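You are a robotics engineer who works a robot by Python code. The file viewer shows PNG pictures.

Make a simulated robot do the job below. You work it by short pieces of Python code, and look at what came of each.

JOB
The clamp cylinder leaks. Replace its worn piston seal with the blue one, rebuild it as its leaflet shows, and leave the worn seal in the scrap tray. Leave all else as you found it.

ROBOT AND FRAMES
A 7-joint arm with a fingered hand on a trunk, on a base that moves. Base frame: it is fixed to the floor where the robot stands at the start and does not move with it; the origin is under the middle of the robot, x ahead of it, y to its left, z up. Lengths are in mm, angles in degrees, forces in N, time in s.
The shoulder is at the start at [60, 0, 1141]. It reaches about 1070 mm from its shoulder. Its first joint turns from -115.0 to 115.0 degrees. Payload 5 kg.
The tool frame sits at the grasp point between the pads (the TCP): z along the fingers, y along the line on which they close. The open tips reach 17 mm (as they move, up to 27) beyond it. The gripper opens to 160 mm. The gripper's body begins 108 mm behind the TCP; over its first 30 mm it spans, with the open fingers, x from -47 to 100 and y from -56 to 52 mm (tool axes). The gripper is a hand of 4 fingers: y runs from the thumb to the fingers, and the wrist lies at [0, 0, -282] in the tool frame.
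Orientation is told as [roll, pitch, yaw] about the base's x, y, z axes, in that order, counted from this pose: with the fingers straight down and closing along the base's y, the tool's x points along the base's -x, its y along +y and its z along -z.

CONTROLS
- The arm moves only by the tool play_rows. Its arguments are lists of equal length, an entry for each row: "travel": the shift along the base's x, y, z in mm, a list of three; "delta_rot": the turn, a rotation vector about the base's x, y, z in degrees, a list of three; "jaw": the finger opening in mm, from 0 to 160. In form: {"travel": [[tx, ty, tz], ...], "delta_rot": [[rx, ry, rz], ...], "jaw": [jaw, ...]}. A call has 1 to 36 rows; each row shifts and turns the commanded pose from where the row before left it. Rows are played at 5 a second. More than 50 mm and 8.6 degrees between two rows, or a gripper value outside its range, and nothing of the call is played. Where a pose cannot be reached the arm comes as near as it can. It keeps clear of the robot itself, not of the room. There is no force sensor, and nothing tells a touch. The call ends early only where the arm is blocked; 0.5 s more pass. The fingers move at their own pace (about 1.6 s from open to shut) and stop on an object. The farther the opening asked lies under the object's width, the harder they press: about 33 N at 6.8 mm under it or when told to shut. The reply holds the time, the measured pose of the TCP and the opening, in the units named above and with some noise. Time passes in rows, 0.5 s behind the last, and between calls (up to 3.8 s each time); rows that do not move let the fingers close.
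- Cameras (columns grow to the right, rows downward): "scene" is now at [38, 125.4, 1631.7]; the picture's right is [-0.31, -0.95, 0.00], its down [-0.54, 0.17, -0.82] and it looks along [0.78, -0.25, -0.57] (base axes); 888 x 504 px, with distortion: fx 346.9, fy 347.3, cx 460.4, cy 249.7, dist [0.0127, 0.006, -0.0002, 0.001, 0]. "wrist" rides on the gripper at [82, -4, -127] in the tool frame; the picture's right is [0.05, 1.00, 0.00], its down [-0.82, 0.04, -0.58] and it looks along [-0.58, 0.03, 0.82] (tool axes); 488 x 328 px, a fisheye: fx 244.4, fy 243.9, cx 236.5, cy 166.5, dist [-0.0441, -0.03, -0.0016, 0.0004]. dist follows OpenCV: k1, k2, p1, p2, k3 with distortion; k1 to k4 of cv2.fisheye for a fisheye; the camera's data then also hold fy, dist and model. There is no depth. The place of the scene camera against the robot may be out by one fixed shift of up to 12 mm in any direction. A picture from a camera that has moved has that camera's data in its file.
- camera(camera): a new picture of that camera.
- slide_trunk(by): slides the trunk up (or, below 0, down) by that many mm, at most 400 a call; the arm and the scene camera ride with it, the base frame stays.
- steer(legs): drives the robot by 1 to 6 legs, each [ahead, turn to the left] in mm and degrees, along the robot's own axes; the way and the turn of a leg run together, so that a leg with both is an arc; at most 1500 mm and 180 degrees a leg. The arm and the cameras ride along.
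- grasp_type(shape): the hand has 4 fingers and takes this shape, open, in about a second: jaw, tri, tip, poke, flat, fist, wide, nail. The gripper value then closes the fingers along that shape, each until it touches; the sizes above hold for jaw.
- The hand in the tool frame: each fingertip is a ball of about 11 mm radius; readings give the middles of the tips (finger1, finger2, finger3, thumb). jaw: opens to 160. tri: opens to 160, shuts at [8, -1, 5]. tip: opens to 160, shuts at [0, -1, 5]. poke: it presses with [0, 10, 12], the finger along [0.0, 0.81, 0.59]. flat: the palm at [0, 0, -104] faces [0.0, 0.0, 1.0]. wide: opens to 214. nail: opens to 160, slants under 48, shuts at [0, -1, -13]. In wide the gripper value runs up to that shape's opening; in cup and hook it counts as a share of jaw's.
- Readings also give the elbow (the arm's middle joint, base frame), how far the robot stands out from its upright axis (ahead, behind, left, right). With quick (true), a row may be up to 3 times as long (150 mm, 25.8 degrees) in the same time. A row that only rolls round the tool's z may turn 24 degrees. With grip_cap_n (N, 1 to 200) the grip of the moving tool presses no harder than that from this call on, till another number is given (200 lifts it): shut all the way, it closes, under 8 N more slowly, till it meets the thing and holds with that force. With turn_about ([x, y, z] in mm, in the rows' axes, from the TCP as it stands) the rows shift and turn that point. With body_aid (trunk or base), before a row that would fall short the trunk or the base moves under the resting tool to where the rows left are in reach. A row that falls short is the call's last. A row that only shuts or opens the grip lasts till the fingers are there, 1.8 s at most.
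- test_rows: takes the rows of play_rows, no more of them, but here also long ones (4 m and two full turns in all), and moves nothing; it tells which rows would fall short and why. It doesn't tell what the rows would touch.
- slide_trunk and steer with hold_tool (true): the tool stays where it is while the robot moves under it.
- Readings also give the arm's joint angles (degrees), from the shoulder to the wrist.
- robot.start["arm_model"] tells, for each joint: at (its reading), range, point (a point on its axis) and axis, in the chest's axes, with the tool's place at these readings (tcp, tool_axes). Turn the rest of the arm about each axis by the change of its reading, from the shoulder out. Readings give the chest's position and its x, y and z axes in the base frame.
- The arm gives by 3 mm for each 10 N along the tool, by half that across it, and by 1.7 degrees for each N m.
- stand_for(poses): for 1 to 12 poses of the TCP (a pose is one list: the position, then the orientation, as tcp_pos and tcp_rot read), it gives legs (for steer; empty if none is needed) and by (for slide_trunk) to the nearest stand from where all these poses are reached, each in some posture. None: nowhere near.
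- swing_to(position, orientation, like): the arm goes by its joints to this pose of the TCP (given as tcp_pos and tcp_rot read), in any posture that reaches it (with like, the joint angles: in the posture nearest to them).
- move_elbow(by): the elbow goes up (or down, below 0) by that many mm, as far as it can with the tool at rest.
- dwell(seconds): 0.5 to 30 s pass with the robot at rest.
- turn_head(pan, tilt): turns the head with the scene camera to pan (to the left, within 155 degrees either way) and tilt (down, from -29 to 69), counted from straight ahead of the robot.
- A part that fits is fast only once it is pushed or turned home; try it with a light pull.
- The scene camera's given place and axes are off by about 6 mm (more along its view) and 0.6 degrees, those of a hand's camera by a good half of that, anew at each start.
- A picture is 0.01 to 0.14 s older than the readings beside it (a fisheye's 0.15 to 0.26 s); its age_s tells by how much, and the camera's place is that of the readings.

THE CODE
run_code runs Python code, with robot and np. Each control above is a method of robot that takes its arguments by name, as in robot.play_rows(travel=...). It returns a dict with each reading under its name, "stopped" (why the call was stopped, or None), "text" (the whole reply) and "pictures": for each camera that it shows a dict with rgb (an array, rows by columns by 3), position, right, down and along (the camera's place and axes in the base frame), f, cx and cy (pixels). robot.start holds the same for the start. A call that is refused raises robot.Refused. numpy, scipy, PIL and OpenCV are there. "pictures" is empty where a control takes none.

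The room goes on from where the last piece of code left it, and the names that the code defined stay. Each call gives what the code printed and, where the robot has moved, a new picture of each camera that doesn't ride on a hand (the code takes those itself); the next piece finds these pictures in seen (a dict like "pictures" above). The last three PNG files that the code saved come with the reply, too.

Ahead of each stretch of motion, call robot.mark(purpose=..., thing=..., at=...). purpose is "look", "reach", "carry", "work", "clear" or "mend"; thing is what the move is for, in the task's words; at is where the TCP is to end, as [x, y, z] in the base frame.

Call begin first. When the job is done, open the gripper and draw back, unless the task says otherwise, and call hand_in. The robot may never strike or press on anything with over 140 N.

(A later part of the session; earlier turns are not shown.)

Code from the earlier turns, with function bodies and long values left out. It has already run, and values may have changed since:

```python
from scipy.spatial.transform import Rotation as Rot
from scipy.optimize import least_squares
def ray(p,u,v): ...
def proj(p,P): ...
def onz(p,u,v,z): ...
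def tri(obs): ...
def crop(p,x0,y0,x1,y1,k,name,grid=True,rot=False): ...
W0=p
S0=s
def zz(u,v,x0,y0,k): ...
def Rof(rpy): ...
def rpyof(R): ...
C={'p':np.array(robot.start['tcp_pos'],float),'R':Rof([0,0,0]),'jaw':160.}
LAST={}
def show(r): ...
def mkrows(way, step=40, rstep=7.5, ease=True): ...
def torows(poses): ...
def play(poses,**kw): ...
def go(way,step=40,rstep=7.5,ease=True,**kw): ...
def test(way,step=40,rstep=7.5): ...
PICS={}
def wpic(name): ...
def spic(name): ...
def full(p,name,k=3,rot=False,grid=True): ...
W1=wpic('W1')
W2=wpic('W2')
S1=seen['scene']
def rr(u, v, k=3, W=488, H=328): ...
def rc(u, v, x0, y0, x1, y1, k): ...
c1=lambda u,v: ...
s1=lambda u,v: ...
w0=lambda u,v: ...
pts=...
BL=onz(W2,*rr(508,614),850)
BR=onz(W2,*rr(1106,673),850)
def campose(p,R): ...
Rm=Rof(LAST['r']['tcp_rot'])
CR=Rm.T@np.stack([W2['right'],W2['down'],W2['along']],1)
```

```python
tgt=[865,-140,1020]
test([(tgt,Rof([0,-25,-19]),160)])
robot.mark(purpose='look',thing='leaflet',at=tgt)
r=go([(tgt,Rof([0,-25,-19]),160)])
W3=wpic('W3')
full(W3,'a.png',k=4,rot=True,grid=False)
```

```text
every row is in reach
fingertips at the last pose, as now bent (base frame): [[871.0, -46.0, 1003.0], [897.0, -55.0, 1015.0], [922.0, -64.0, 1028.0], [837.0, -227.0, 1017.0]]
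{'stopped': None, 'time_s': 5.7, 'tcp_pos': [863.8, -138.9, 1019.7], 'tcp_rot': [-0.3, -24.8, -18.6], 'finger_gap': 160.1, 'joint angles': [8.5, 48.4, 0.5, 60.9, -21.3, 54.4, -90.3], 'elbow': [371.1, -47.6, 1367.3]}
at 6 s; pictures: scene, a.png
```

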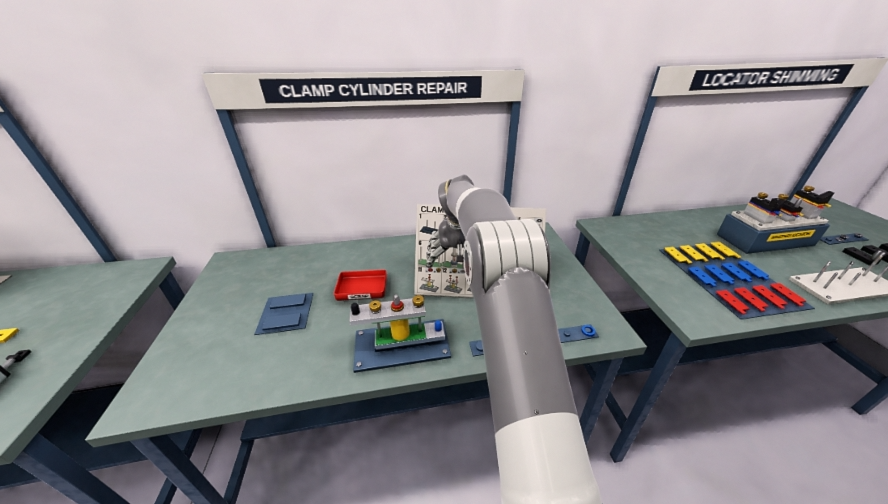

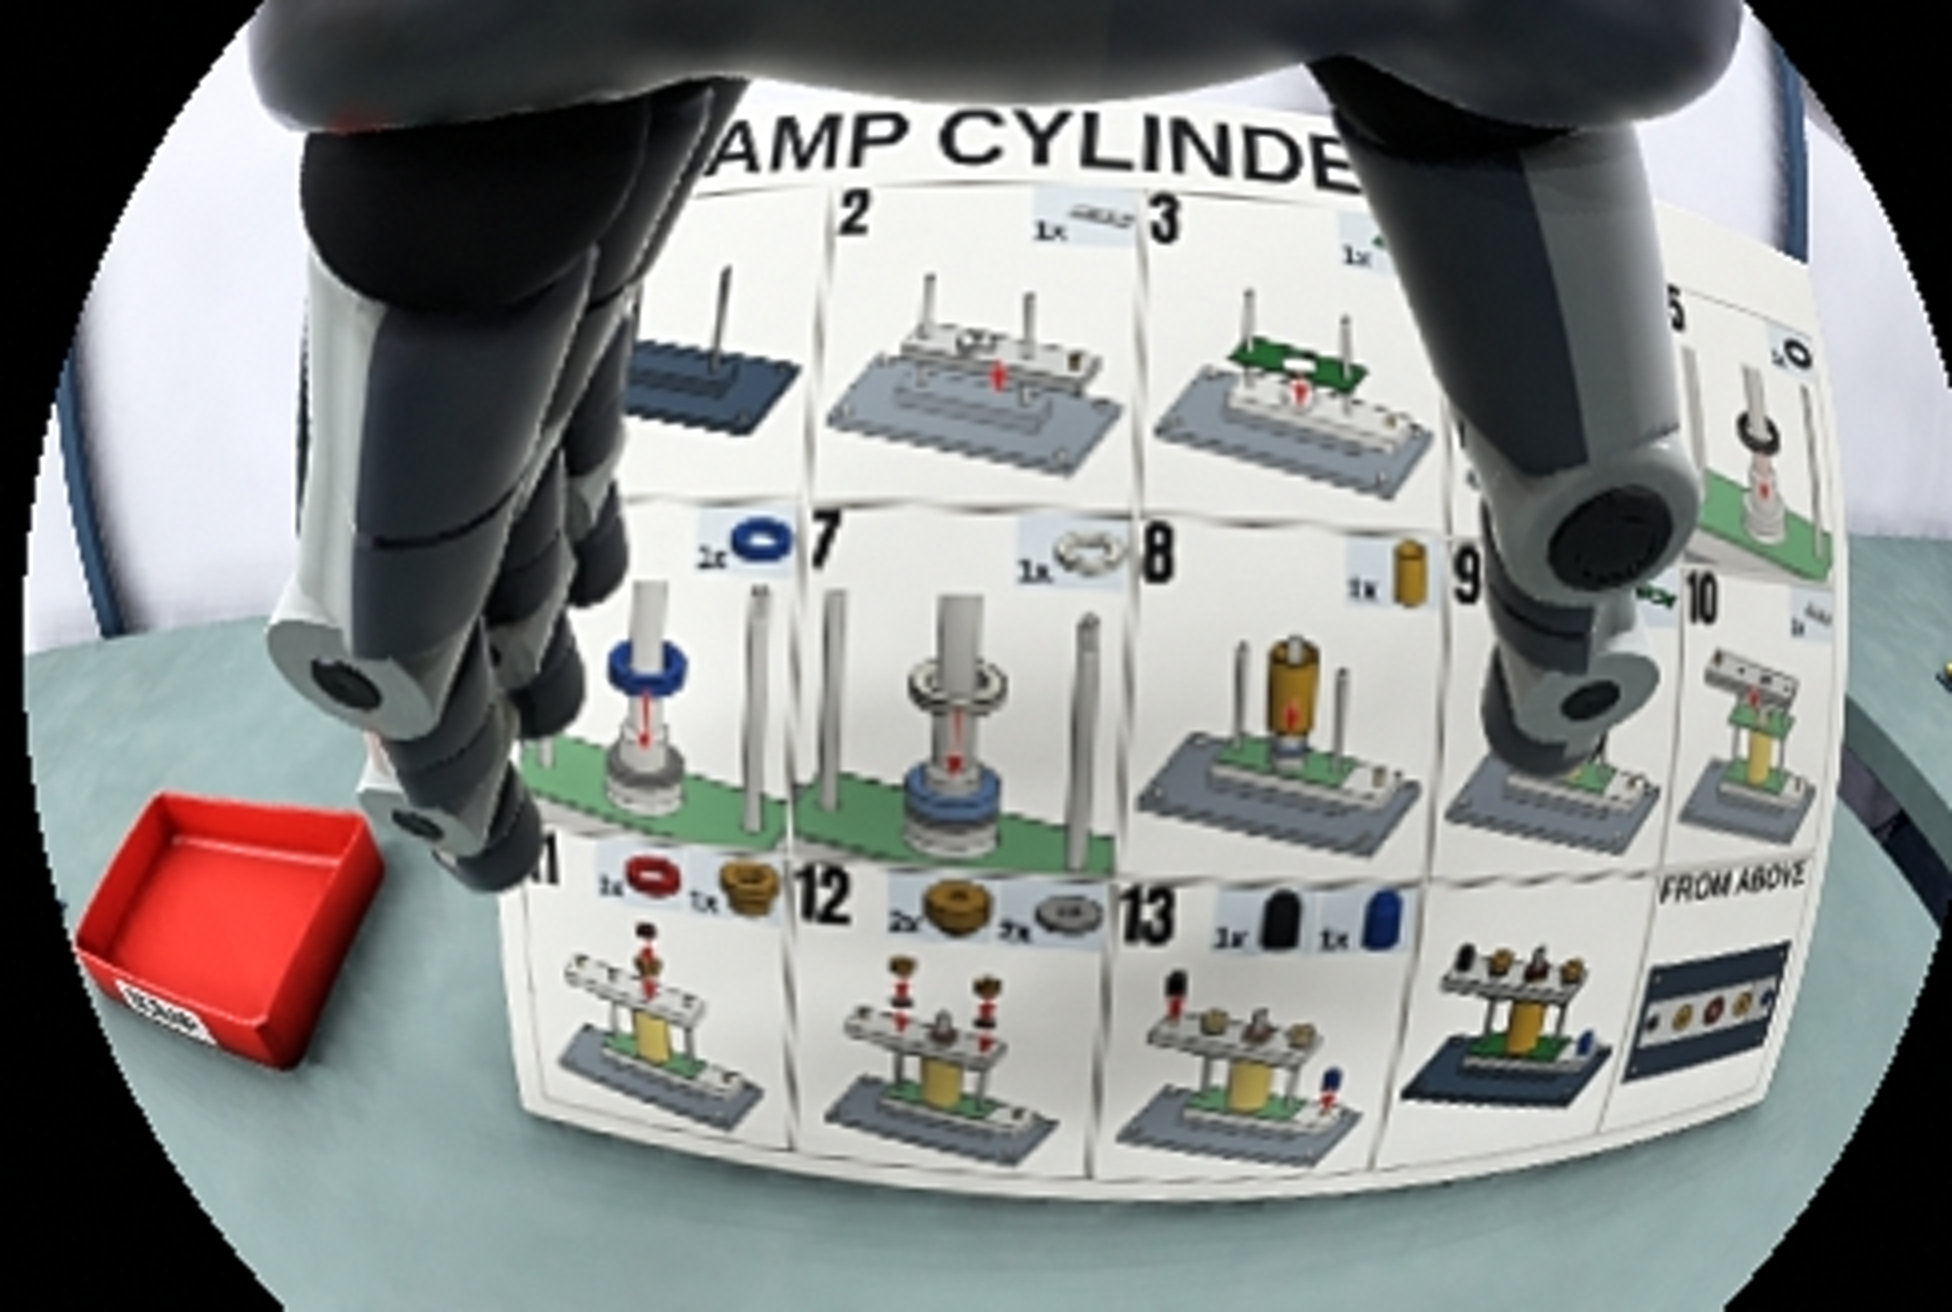

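```python
def wavg(name,n=4,cam='wrist'):
    ps=[robot.camera(camera=cam)['pictures'][cam] for _ in range(n)]
    q=dict(ps[-1]); q['rgb']=np.mean([p['rgb'].astype(float) for p in ps],0).round().astype(np.uint8)
    for k in ('position','right','down','along'):
        q[k]=np.mean([p[k] for p in ps],0)
    for k in ('right','down','along'): q[k]=q[k]/np.linalg.norm(q[k])
    q['spread']=np.std([p['position'] for p in ps],0)
    q['cmd']=(C['p'].copy(),C['R'].copy(),C['jaw'])
    PICS[name]=q; return q
W3=wavg('W3'); print(W3['spread'])
print(robot.camera(camera='wrist').keys())
crop(W3,195,100,370,210,9,'a.png',grid=False,rot=True)
crop(W3,130,25,370,120,7,'b.png',grid=False,rot=True)
crop(W3,20,40,150,260,6,'c.png',grid=False,rot=True)
```

```text
[0. 0. 0.]
dict_keys(['stopped', 'text', 'taken', 'pictures'])
at 6 s; pictures: a.png, b.png, c.png
```

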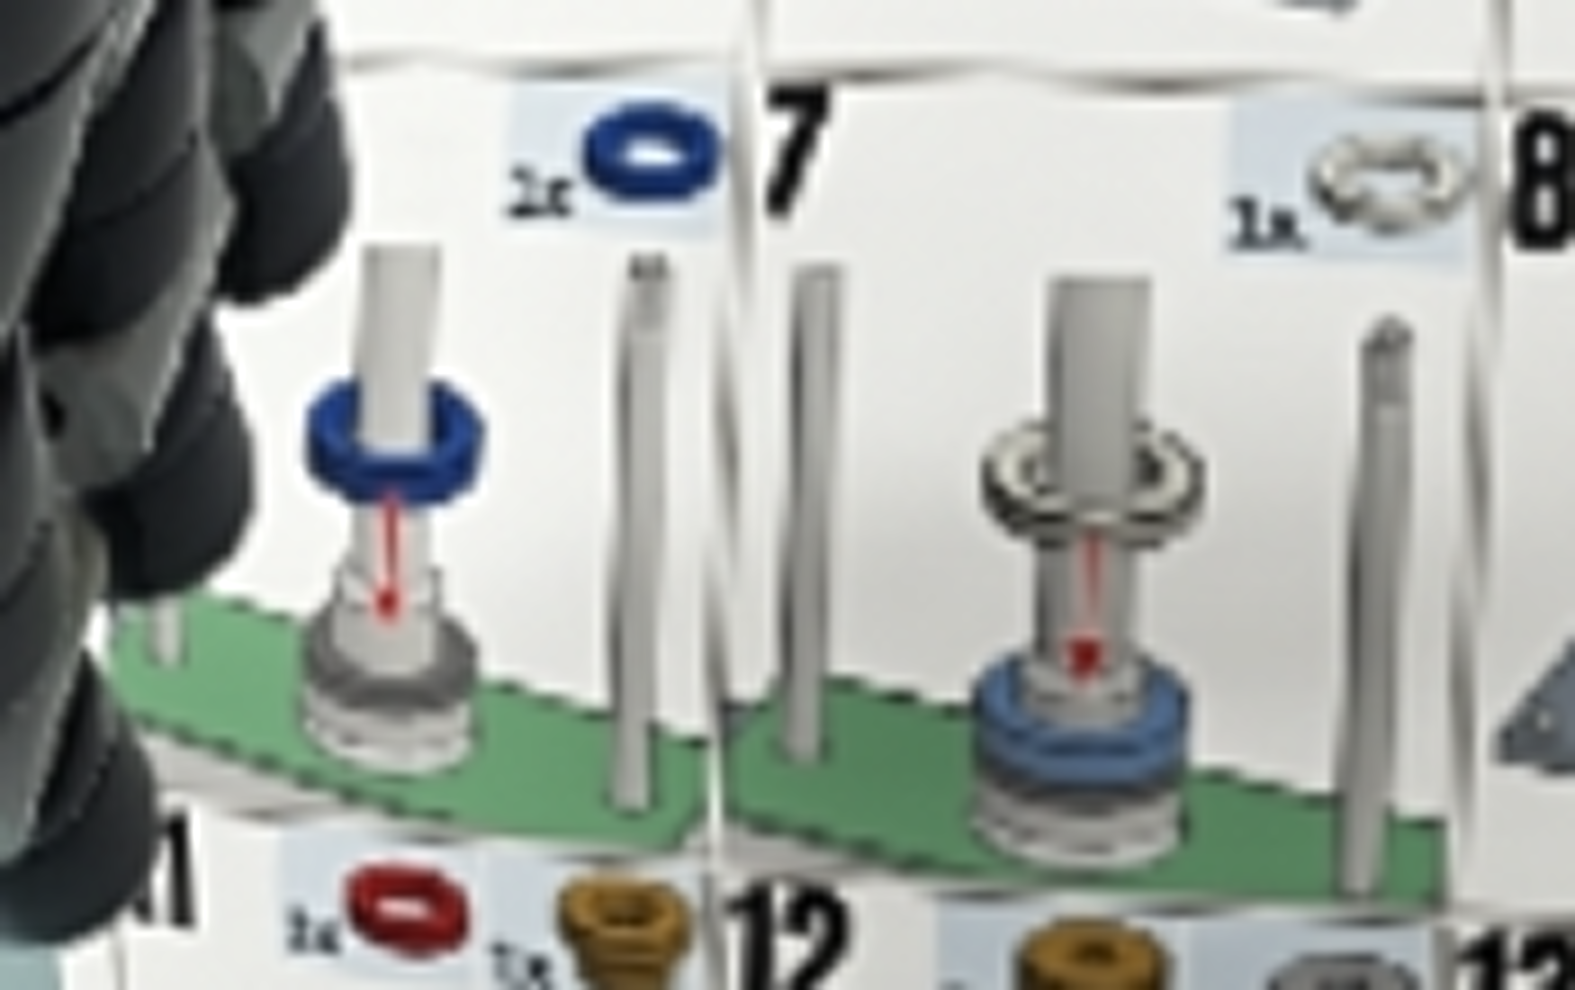

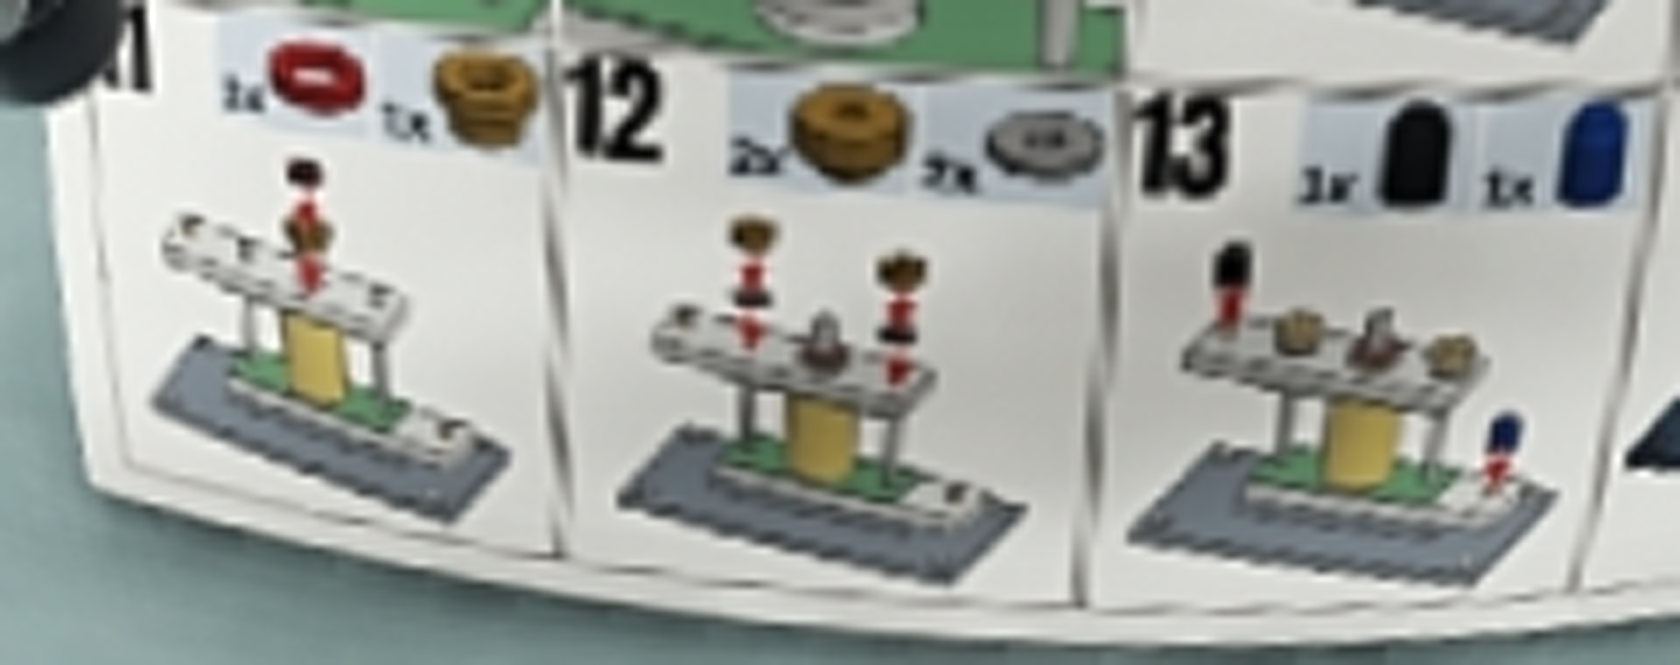

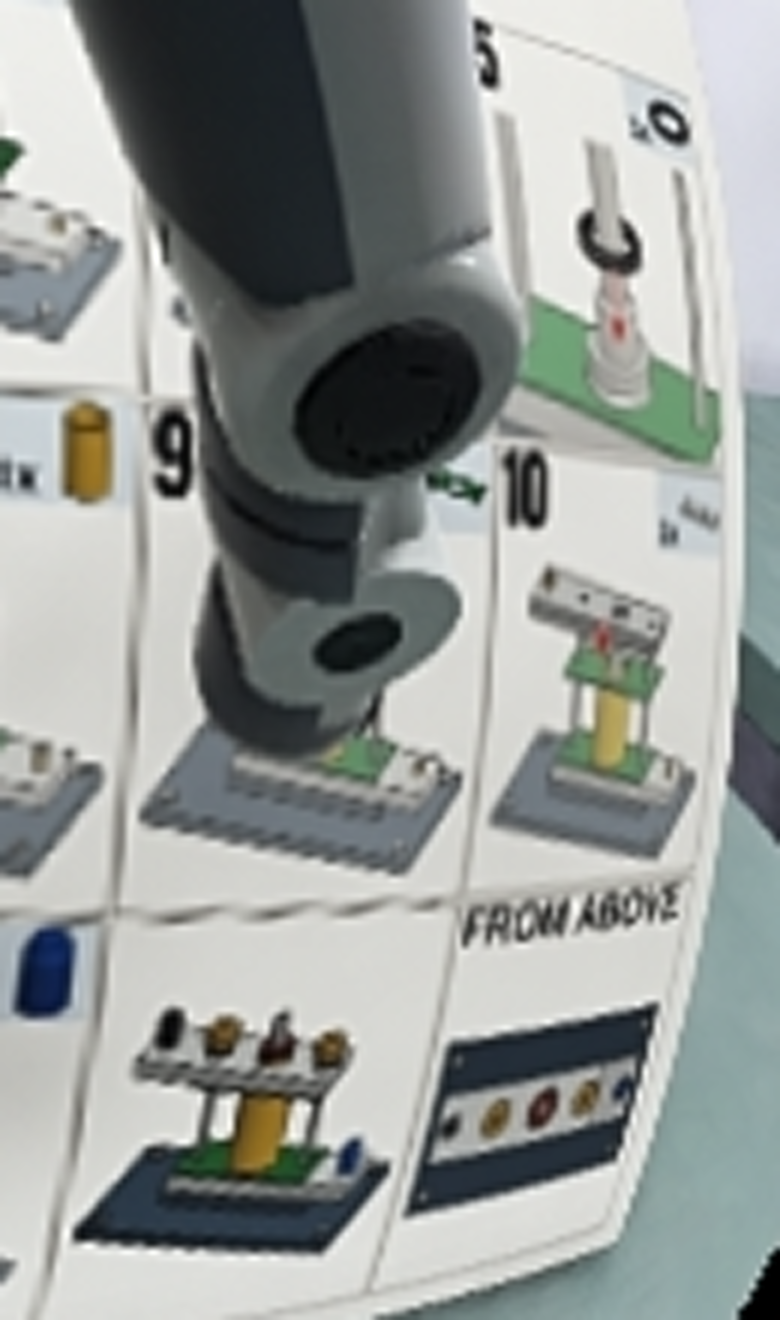

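```python
S2=seen['scene']; PICS['S2']=S2
crop(W0,240,215,330,280,12,'a.png')
crop(W1,150,80,330,220,8,'b.png')
crop(W2,275,0,470,150,8,'c.png')
```

```text
at 6 s; pictures: a.png, b.png, c.png
```

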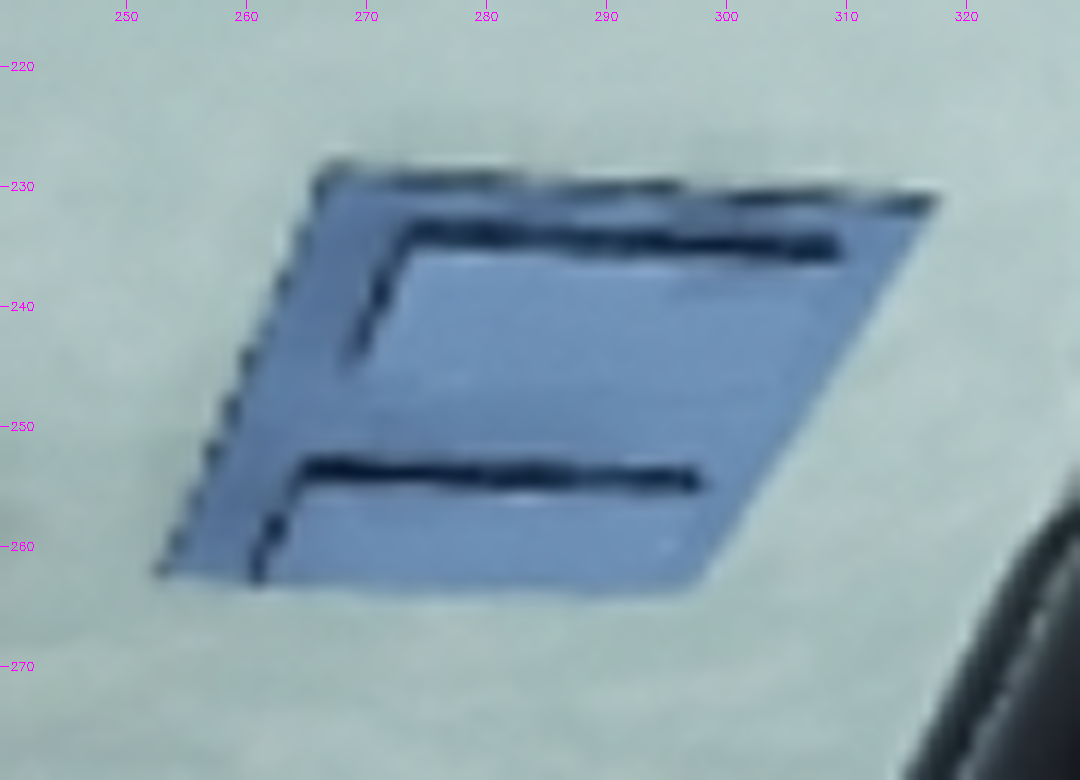

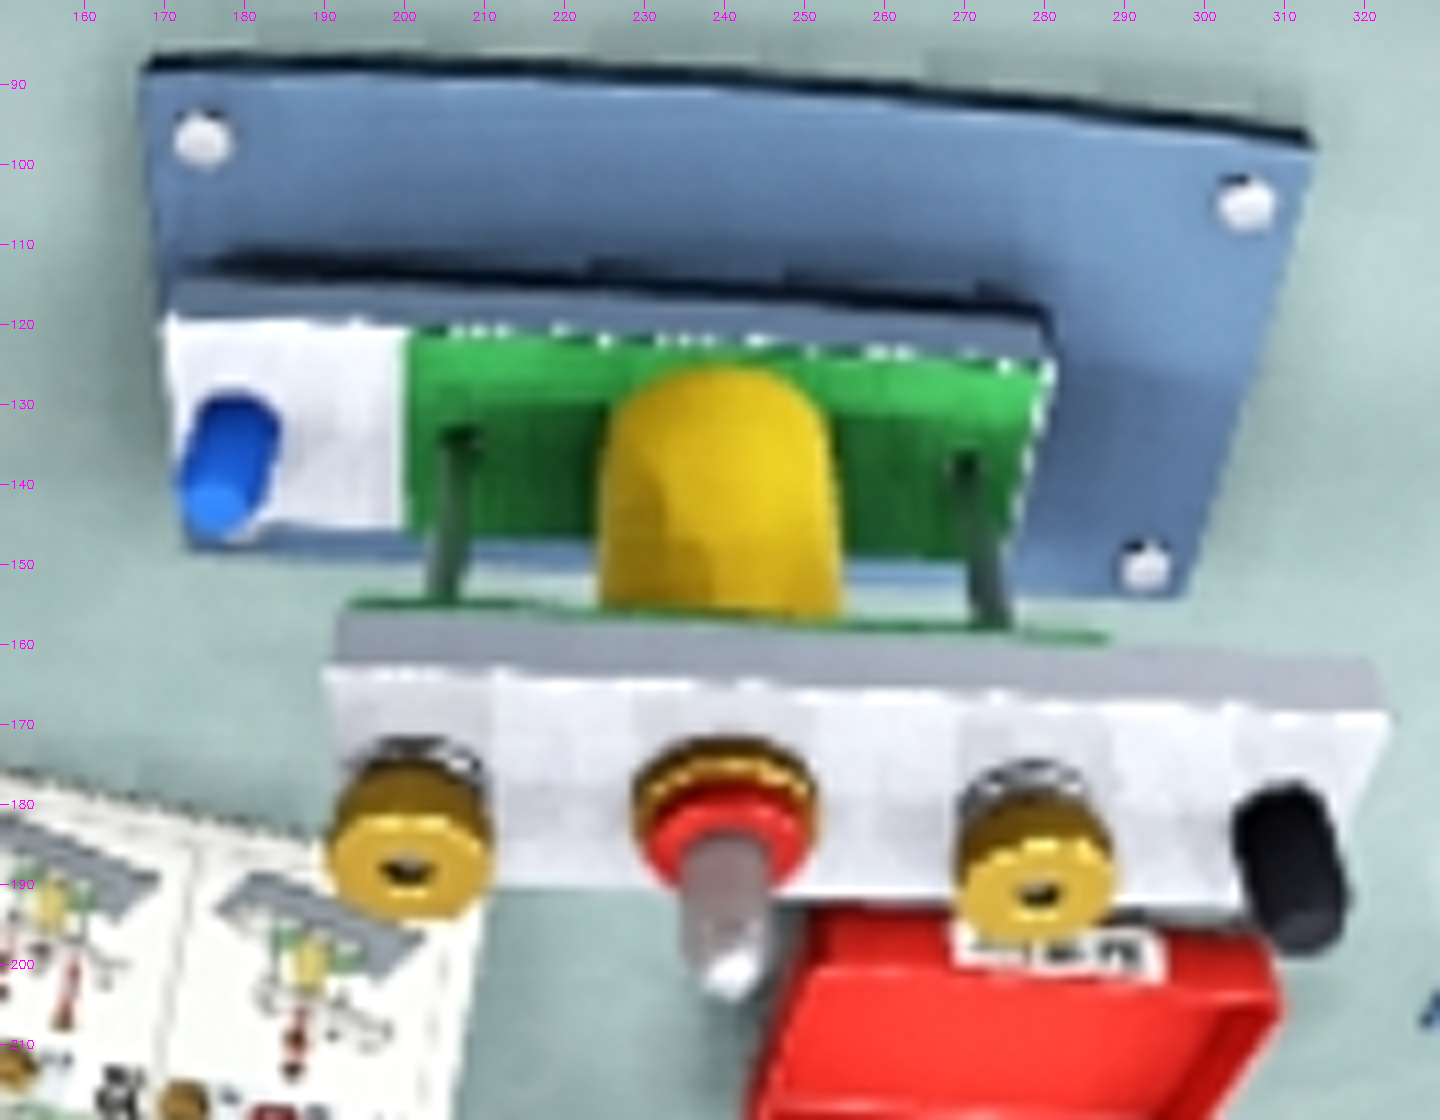

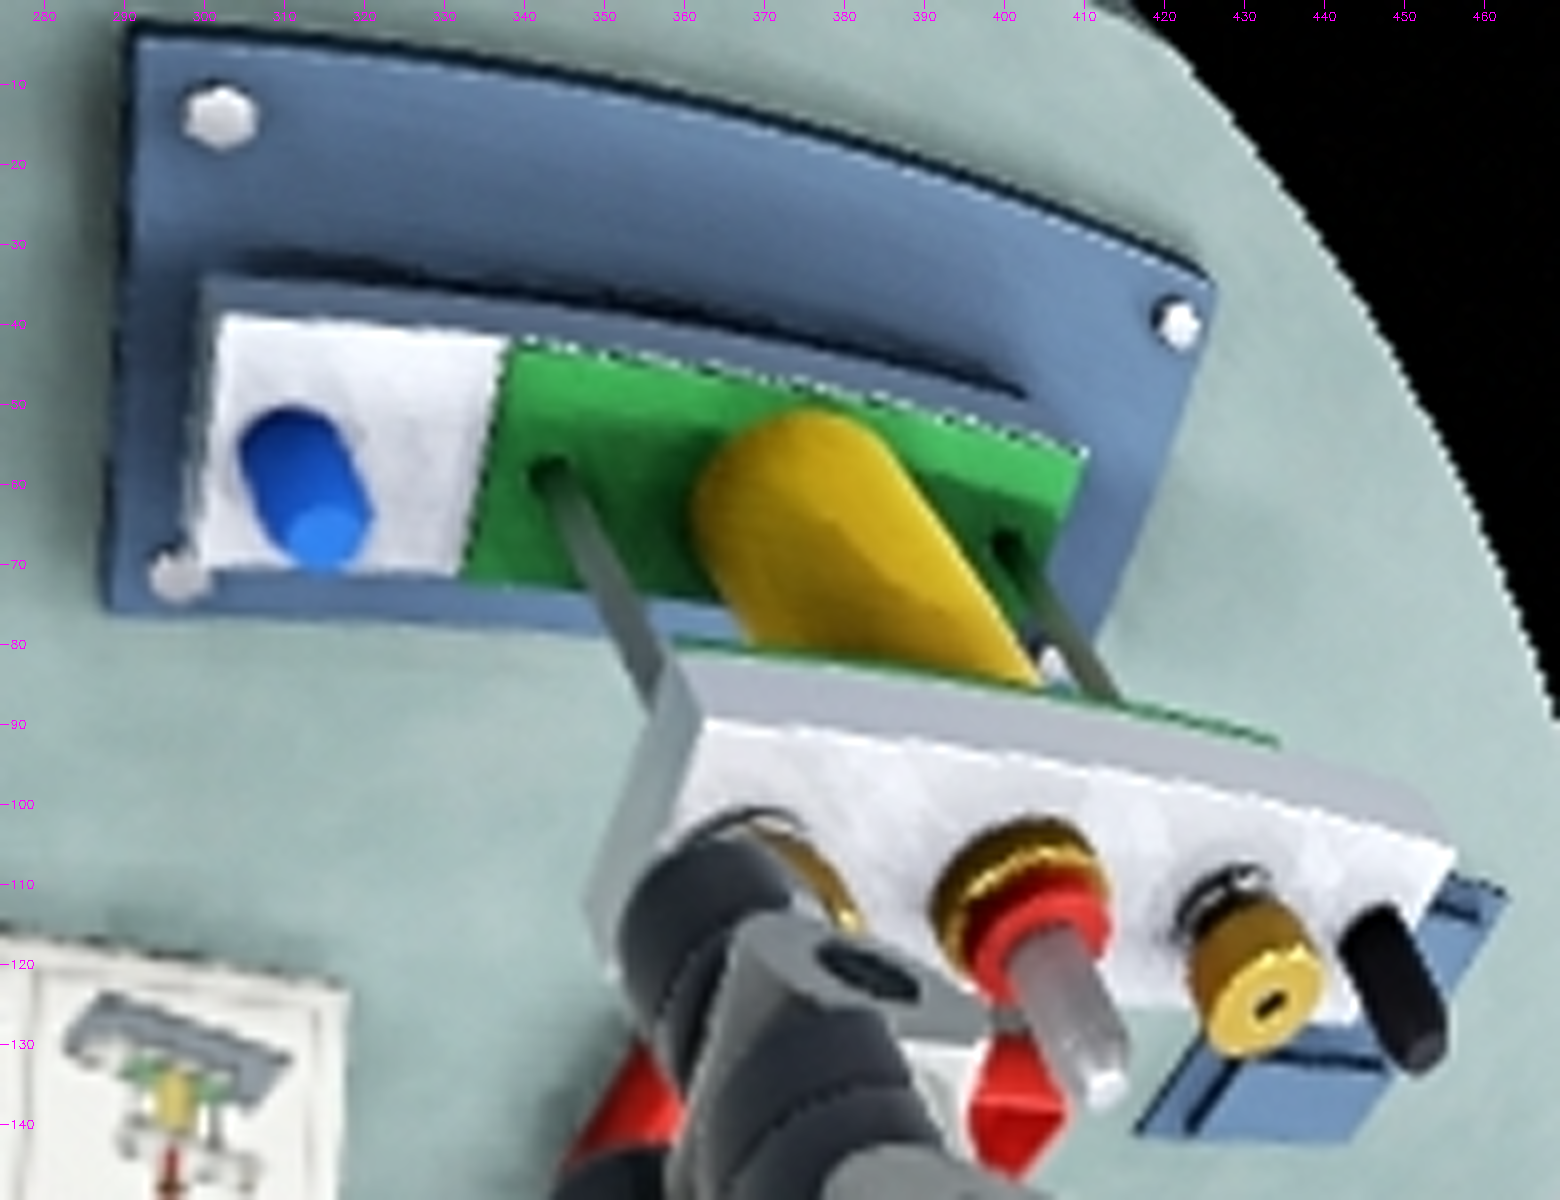

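```python
b1=lambda u,v: zz(u,v,150,80,8)
b2=lambda u,v: zz(u,v,275,0,8)
b0=lambda u,v: zz(u,v,240,215,12)
OBS={}
def ob(pt,pic,uv,sig=.5): OBS.setdefault(pt,{})[pic]=(uv[0],uv[1],sig)
for pt,l in {
'boltNL':[('W1',b1(1247,205)),('W2',b2(1177,324)),('W0',w0(611,505)),('S1',s1(594,570))],
'boltNR':[('W1',b1(203,142)),('W2',b2(221,118)),('S1',s1(1024,505))],
'boltFL':[('W1',b1(1146,568)),('W0',w0(600,627)),('S1',s1(603,413))],
'plateNL':[('W1',b1(1316,150)),('W2',b2(1217,288)),('S1',s1(568,606))],
'plateNR':[('W1',b1(141,74)),('W2',b2(135,37)),('S1',s1(1055,534))],
'nutL':[('W1',b1(1038,893)),('W2',b2(1269,1005)),('S1',s1(675,271))],
'nutR':[('W1',b1(408,871)),('S1',s1(890,246))],
'headNL':[('W1',b1(1390,714)),('W2',b2(1456,852)),('S1',s1(550,357))],
'headNR':[('W1',b1(324,671)),('W2',b2(703,718)),('S1',s1(929,310))],
'footNR':[('W1',b1(162,316)),('W2',b2(221,314)),('S1',s1(1026,432))],
'gaskNL':[('W1',b1(1054,366)),('W2',b2(1089,455)),('S1',s1(676,481))],
'gaskNR':[('W1',b1(406,329)),('W2',b2(508,341))],
'gaskFR':[('W1',b1(410,533)),('W2',b2(463,578))],
'tieRb':[('W1',b1(462,441)),('W2',b2(548,474))],
'tieLb':[('W1',b1(965,466)),('W2',b2(1008,546))],
'tgaskNL':[('W1',b1(1110,638)),('W2',b2(1281,742))],
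'tgaskNR':[('W1',b1(346,604)),('W2',b2(668,643))],
'rodtop':[('W1',b1(728,980)),('W2',b2(1103,1087))],
'black':[('W1',b1(1302,922)),('W2',b2(1422,1050))],
'blue':[('W1',b1(214,510)),('W2',b2(323,540))],
'restNL':[('W0',b0(940,200)),('S1',s1(72,423)),('W2',b2(1510,897))],
'restNR':[('W0',b0(322,172)),('S1',s1(328,391))],
'restFR':[('W0',b0(155,573)),('S1',s1(365,214)),('W2',b2(1138,1135))],
'restFL':[('W0',b0(695,592)),('S1',s1(141,239)),('W2',b2(1350,1141))],
'r1NL':[('W0',b0(840,260)),('S1',s1(113,394))],
'r1NR':[('W0',b0(412,245)),('S1',s1(294,371))],
'r2NL':[('W0',b0(703,490)),('S1',s1(151,287))],
'r2NR':[('W0',b0(305,479)),('S1',s1(320,267))],
'peg1':[('W1',rr(1095,684)),('W2',rr(783,932)),('W0',w0(187,447)),('S1',s1(1207,479))],
'peg2':[('W1',rr(1179,680)),('W2',rr(917,914)),('S1',s1(1318,463))],
'peg3':[('W1',rr(1248,673)),('W2',rr(1039,887)),('S1',s1(1425,447))],
'peg4':[('W1',rr(1305,665)),('W2',rr(1142,857)),('S1',s1(1530,432))],
'peg5':[('W1',rr(1353,660)),('W2',rr(1224,826))],
'seal':[('W1',rr(1393,651)),('W2',rr(1291,795)),('S1',(588.5,330))],
'trayFL':[('W1',rr(577,300)),('W3',rr(160,794,4)),('S1',s1(500,108)),('W0',w0(665,833))],
'trayFR':[('W1',rr(735,307)),('W3',rr(366,815,4)),('S1',s1(730,98)),('W0',w0(510,810))],
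'trayNL':[('W1',rr(534,360)),('W3',rr(77,942,4)),('S1',s1(470,217)),('W0',w0(689,757))],
'trayNR':[('W1',rr(716,372)),('W3',rr(263,1024,4)),('S1',s1(718,207))],
'seal6':[('W2',rr(586,421)),('W1',rr(919,256)),('W3',rr(647,667,4)),('S1',s1(951,16))],
'icon11':[('W2',rr(581,502)),('W1',rr(911,323)),('W3',rr(653,877,4)),('S1',s1(952,99))],
'icon11b':[('W2',rr(619,504)),('W1',rr(945,329)),('W3',rr(749,884,4)),('S1',s1(993,99))],
}.items():
    for pic,uv in l: ob(pt,pic,uv, .5 if not pt.startswith('tray') else 1.0)
CAL={'w':np.zeros(6),'s':np.zeros(6),'pic':{}}
def adj(p,d):
    q=dict(p); A=np.stack([p['right'],p['down'],p['along']],1)
    U,_,Vt=np.linalg.svd(A); A=U@Vt
    q['position']=np.array(p['position'])+A@d[:3]
    A=A@Rot.from_rotvec(np.radians(d[3:])).as_matrix()
    q['right'],q['down'],q['along']=A[:,0],A[:,1],A[:,2]; return q
def cam(n,cal=None,own=True):
    cal=cal or CAL; p=PICS[n]
    d=cal['w' if p['model']=='fisheye' else 's'].copy()
    if own and n in cal['pic']: d=d+cal['pic'][n]
    return adj(p,d)
PT={}
def bundle(extra=None,verbose=True,psig=(.5,.12)):
    names=[k for k in OBS if len(OBS[k])>1]; pics=sorted({n for k in names for n in OBS[k]})
    x0=np.r_[CAL['w'],CAL['s'],np.concatenate([CAL['pic'].get(n,np.zeros(6)) for n in pics]),np.concatenate([PT[k] if k in PT else tri([(cam(n),o[0],o[1]) for n,o in OBS[k].items()])[0] for k in names])]
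    np_=len(pics)
    idx={n:[(i,OBS[k][n]) for i,k in enumerate(names) if n in OBS[k]] for n in pics}
    def un(x): return {'w':x[:6],'s':x[6:12],'pic':{n:x[12+6*i:18+6*i] for i,n in enumerate(pics)}},x[12+6*np_:].reshape(-1,3)
    def res(x):
        cal,P=un(x); out=[cal['w']/np.r_[3,3,3,.35,.35,.35],cal['s']/np.r_[8,8,8,.6,.6,.6]]
        for n in pics:
            out.append(cal['pic'][n]/np.r_[[psig[0]]*3,[psig[1]]*3])
            I=[i for i,o in idx[n]]; O=np.array([o for i,o in idx[n]])
            out.append(((proj(cam(n,cal),P[I])-O[:,:2])/O[:,2:3]).ravel())
        if extra: out.append(np.array(extra(dict(zip(names,P)),cal)))
        return np.concatenate(out)
    s=least_squares(res,x0,loss='soft_l1',f_scale=2.)
    cal,P=un(s.x); CAL.update(cal); PT.update(dict(zip(names,P)))
    cov=np.sqrt(np.diag(np.linalg.inv(s.jac.T@s.jac)))
    print('w',cal['w'].round(2),'+-',cov[:6].round(2),'s',cal['s'].round(2),'cost',round(s.cost,1),len(s.fun)-len(s.x))
    if verbose:
        for i,k in enumerate(names):
            if verbose is True or k in verbose:
                print(k,PT[k].round(1),cov[12+6*np_+3*i:][:3].round(1),{n:round(float(np.linalg.norm(proj(cam(n),PT[k])[0]-o[:2])),1) for n,o in OBS[k].items()})
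bundle()
```

```text
w [ 0.58 -1.38  0.48 -0.07  0.38  0.08] +- [2.76 2.58 2.58 0.21 0.22 0.22] s [  1.7  -10.13  -4.23  -0.     0.18  -1.32] cost 38.5 107
boltNL [673.1 192.6 861.4] [3.5 3.5 4.3] {'W1': 0.2, 'W2': 0.3, 'W0': 0.3, 'S1': 0.3}
boltNR [649.3 -36.5 862.8] [3.3 3.2 4.3] {'W1': 0.1, 'W2': 0.1, 'S1': 0.2}
boltFL [779.9 181.1 864.3] [5.1 3.7 5.4] {'W1': 0.2, 'W0': 0.1, 'S1': 0.1}
plateNL [660.8 209.  855.7] [3.6 3.7 4.8] {'W1': 0.1, 'W2': 0.2, 'S1': 0.5}
plateNR [634.3 -49.6 855.1] [3.3 3.2 4.4] {'W1': 0.3, 'W2': 0.2, 'S1': 0.6}
nutL [ 721.2  128.1 1016. ] [3.4 3.3 3.7] {'W1': 0.3, 'W2': 0.1, 'S1': 0.4}
nutR [ 708.2   19.  1018. ] [15.5  4.4 13.3] {'W1': 0.1, 'S1': 0.2}
headNL [699.7 194.3 995.1] [3.5 3.5 4. ] {'W1': 0.3, 'W2': 0.2, 'S1': 0.2}
headNR [680.1   5.9 995.9] [3.2 3.1 3.5] {'W1': 0.7, 'W2': 0.4, 'S1': 0.2}
footNR [675.2 -44.  892.4] [3.4 3.2 4.2] {'W1': 0.1, 'W2': 0.1, 'S1': 0.2}
gaskNL [694.6 145.1 893.9] [3.5 3.5 4.4] {'W1': 0.1, 'W2': 0.2, 'S1': 0.5}
gaskNR [681.9   8.4 892.4] [3.4 3.2 4.2] {'W1': 0.1, 'W2': 0.1}
gaskFR [737.    2.6 893.9] [3.8 3.3 4.4] {'W1': 0.1, 'W2': 0.1}
tieRb [710.6  17.6 894.8] [3.6 3.3 4.3] {'W1': 0.0, 'W2': 0.0}
tieLb [720.3 127.1 896.5] [3.7 3.6 4.6] {'W1': 0.2, 'W2': 0.2}
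tgaskNL [694.4 143.4 978.3] [3.4 3.4 4. ] {'W1': 0.1, 'W2': 0.2}
tgaskNR [681.8   7.2 977.7] [3.2 3.1 3.6] {'W1': 0.4, 'W2': 0.3}
rodtop [ 715.4   73.2 1036.1] [3.3 3.2 3.5] {'W1': 0.4, 'W2': 0.3}
black [ 725.6  176.8 1021.8] [3.7 3.6 4. ] {'W1': 0.4, 'W2': 0.4}
blue [705.6 -32.5 921. ] [3.5 3.2 4.1] {'W1': 0.2, 'W2': 0.1}
restNL [872.6 476.8 849. ] [5.5 5.2 6.2] {'W0': 0.3, 'S1': 0.1, 'W2': 0.2}
restNR [850.3 335.5 856.3] [20.3  6.3 18.3] {'W0': 0.0, 'S1': 0.0}
restFR [1013.5  320.3  851.1] [5.9 4.7 5.9] {'W0': 0.4, 'S1': 0.5, 'W2': 0.0}
restFL [1027.9  459.2  850.9] [6.5 5.5 6.5] {'W0': 0.2, 'S1': 0.1, 'W2': 0.3}
r1NL [882.4 454.5 856.3] [16.1  8.  14.1] {'W0': 0.1, 'S1': 0.1}
r1NR [866.7 355.  862.1] [19.3  6.6 16.8] {'W0': 0.4, 'S1': 0.5}
r2NL [971.7 445.4 856.5] [16.2  7.3 12.7] {'W0': 0.1, 'S1': 0.1}
r2NR [964.6 347.5 854.8] [16.3  5.7 12.8] {'W0': 0.4, 'S1': 0.4}
peg1 [ 644.  -142.7  855.3] [3.4 3.2 4.5] {'W1': 0.5, 'W2': 0.1, 'W0': 0.7, 'S1': 0.1}
peg2 [ 636.1 -206.8  858.3] [3.6 3.6 5.2] {'W1': 0.3, 'W2': 0.3, 'S1': 0.3}
peg3 [ 630.8 -273.3  856.2] [3.7 4.1 5.5] {'W1': 0.2, 'W2': 0.2, 'S1': 0.2}
peg4 [ 623.6 -338.1  857. ] [3.8 4.7 5.7] {'W1': 0.3, 'W2': 0.5, 'S1': 0.4}
peg5 [ 618.6 -411.5  849.1] [4.8 9.7 9.8] {'W1': 0.2, 'W2': 0.1}
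seal [ 609.4 -473.2  855.3] [3.7 5.5 5.5] {'W1': 0.1, 'W2': 0.0, 'S1': 0.1}
trayFL [1076.2  230.3  872.1] [6.2 4.7 5.5] {'W1': 0.2, 'W3': 0.0, 'S1': 0.4, 'W0': 0.2}
trayFR [1040.9   75.   876.8] [5.7 4.2 5.2] {'W1': 0.2, 'W3': 0.1, 'S1': 0.1, 'W0': 0.4}
trayNL [963.6 250.9 872.9] [5.5 4.5 5.3] {'W1': 1.9, 'W3': 0.3, 'S1': 0.4, 'W0': 7.1}
trayNR [923.1  92.3 882.8] [4.7 4.2 5. ] {'W1': 1.7, 'W3': 0.5, 'S1': 1.5}
seal6 [962.9 -71.  973.3] [5.  3.4 4.2] {'W2': 0.4, 'W1': 0.5, 'W3': 0.2, 'S1': 0.2}
icon11 [934.6 -63.9 926. ] [4.3 3.4 4.4] {'W2': 0.1, 'W1': 0.1, 'W3': 0.1, 'S1': 0.3}
icon11b [926.5 -89.9 926.7] [4.5 3.3 4.6] {'W2': 0.2, 'W1': 0.3, 'W3': 0.1, 'S1': 0.2}
at 6 s; pictures: none, as the robot has not moved
```

```python
def Ryaw(y,pitch=0): return Rot.from_euler('z',y,degrees=True).as_matrix()@Rof([0,pitch,0])
wayA=[([800,-110,1085],Ryaw(-45,-12),160),([712,0,1110],Ryaw(-96),160)]
test(wayA+[([710,18,1080],Ryaw(-175),60),([710,18,1050],Ryaw(-245),45)],rstep=8.4)
robot.mark(purpose='reach',thing='right nut',at=[710,18,1015])
r=go(wayA,rstep=8.2)
r=robot.grasp_type(shape='tip'); show(r); print(r['fingertips'])
W4=wpic('W4'); W4['tips']=r['fingertips']
full(W4,'a.png')
S=spic('S3'); crop(S,340,200,520,380,6,'b.png')
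```

```text
every row is in reach
fingertips at the last pose, as now bent (base frame): [[642.0, -46.0, 1045.0], [629.0, -19.0, 1045.0], [616.0, 8.0, 1045.0], [794.0, 58.0, 1047.0]]
{'stopped': None, 'time_s': 8.5, 'tcp_pos': [712.7, 0.8, 1110.1], 'tcp_rot': [0.0, -0.3, -95.9], 'finger_gap': 160.1, 'joint angles': [-8.9, 36.8, -15.1, 65.3, -19.5, 94.7, -27.5], 'elbow': [319.6, 30.5, 1428.9]}
{'stopped': None, 'time_s': 9.4, 'tcp_pos': [712.5, 0.9, 1110.3], 'tcp_rot': [0.1, -0.3, -95.9], 'finger_gap': 160.1, 'joint angles': [-8.9, 36.7, -15.1, 65.3, -19.5, 94.6, -27.5], 'elbow': [321.3, 29.0, 1425.8]}
[[30.1, 124.4, -13.7], [0.6, 89.5, 6.3], [-30.1, 122.9, -13.3], [-0.7, -93.0, 3.8]]
at 9 s; pictures: scene, a.png, b.png
```

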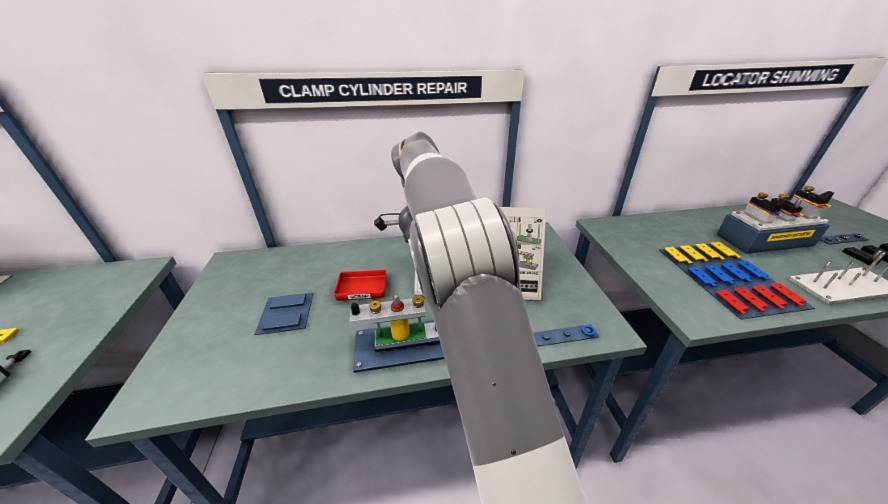

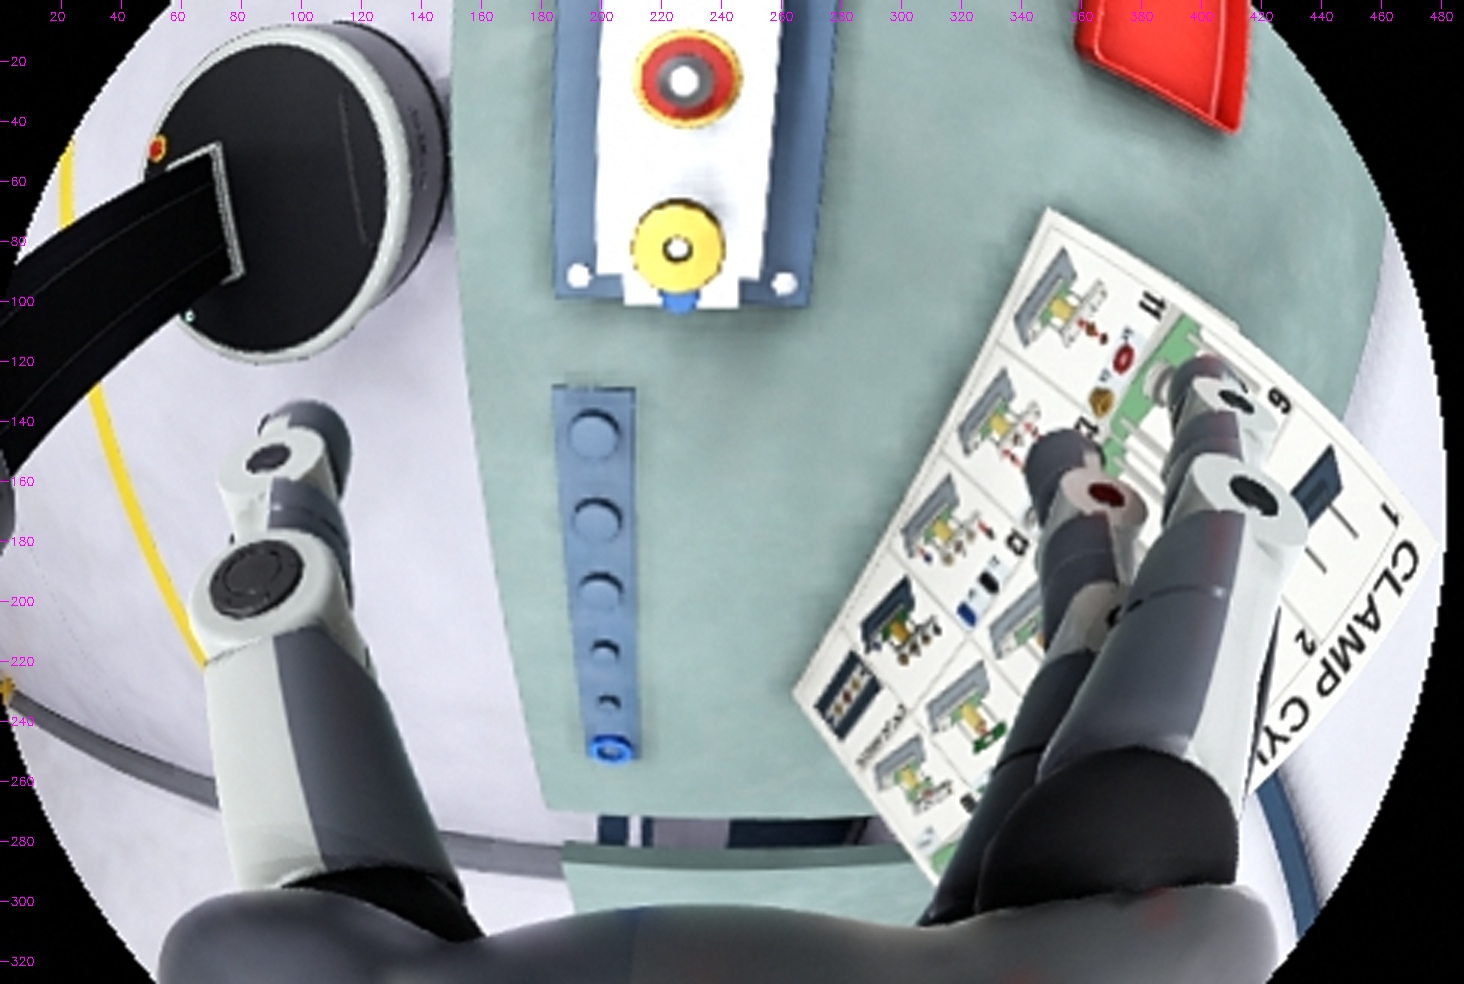

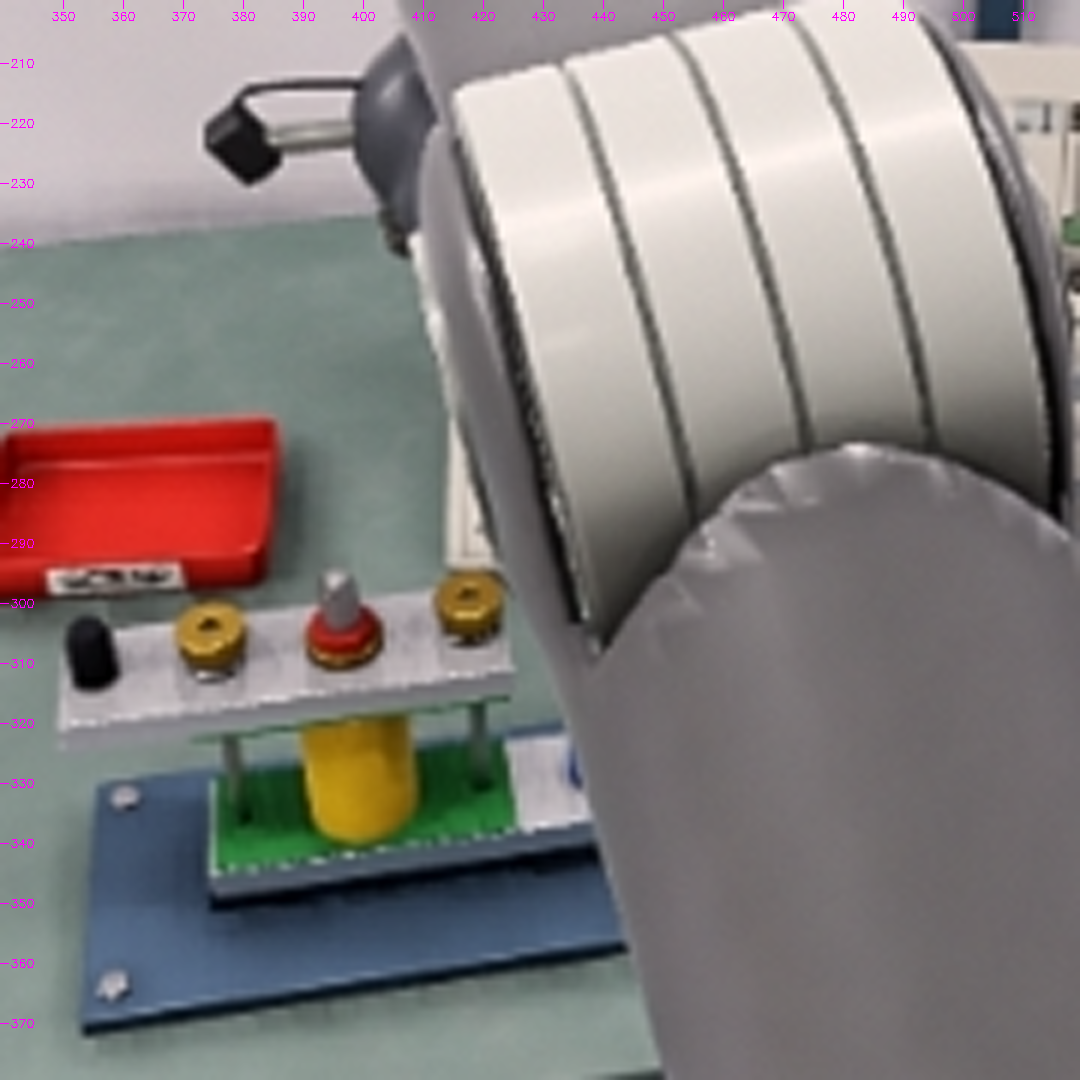

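```python
test([([710,18,1080],Ryaw(-186),70),([710,18,1055],Ryaw(-275.7),44)],rstep=8.4)
r=go([([710,18,1080],Ryaw(-186),70)],rstep=8.4)
W5=wpic('W5'); W5['tips']=r['fingertips']; print(r['fingertips'])
r=go([([710,18,1055],Ryaw(-275.7),44)],rstep=8.4)
W6=wpic('W6'); W6['tips']=r['fingertips']; print(r['fingertips'])
full(W5,'a.png');full(W6,'b.png')
S=spic('S4'); crop(S,340,200,520,380,6,'c.png')
```

```text
every row is in reach
fingertips at the last pose, as now bent (base frame): [[583.0, 1.0, 1070.0], [620.0, 27.0, 1050.0], [590.0, 60.0, 1069.0], [802.0, 9.0, 1052.0]]
{'stopped': None, 'time_s': 12.3, 'tcp_pos': [709.4, 18.8, 1080.4], 'tcp_rot': [-0.2, -0.1, 174.1], 'finger_gap': 55.8, 'joint angles': [-22.2, 40.6, -35.8, 69.0, -4.5, 92.4, 56.6], 'elbow': [325.0, 82.3, 1413.1]}
[[29.9, 120.6, -11.1], [0.3, 31.4, 3.9], [-30.0, 120.8, -11.5], [0.0, -43.1, 4.0]]
{'stopped': None, 'time_s': 15.4, 'tcp_pos': [710.6, 18.1, 1054.7], 'tcp_rot': [0.0, -0.3, 84.4], 'finger_gap': 44.0, 'joint angles': [-32.7, 49.1, -57.4, 71.5, 11.7, 95.7, 135.1], 'elbow': [337.1, 138.3, 1376.1]}
[[30.1, 124.6, -13.8], [0.2, 31.7, 6.1], [-30.3, 125.6, -14.0], [0.0, -34.7, 3.8]]
at 15 s; pictures: scene, a.png, b.png, c.png
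```

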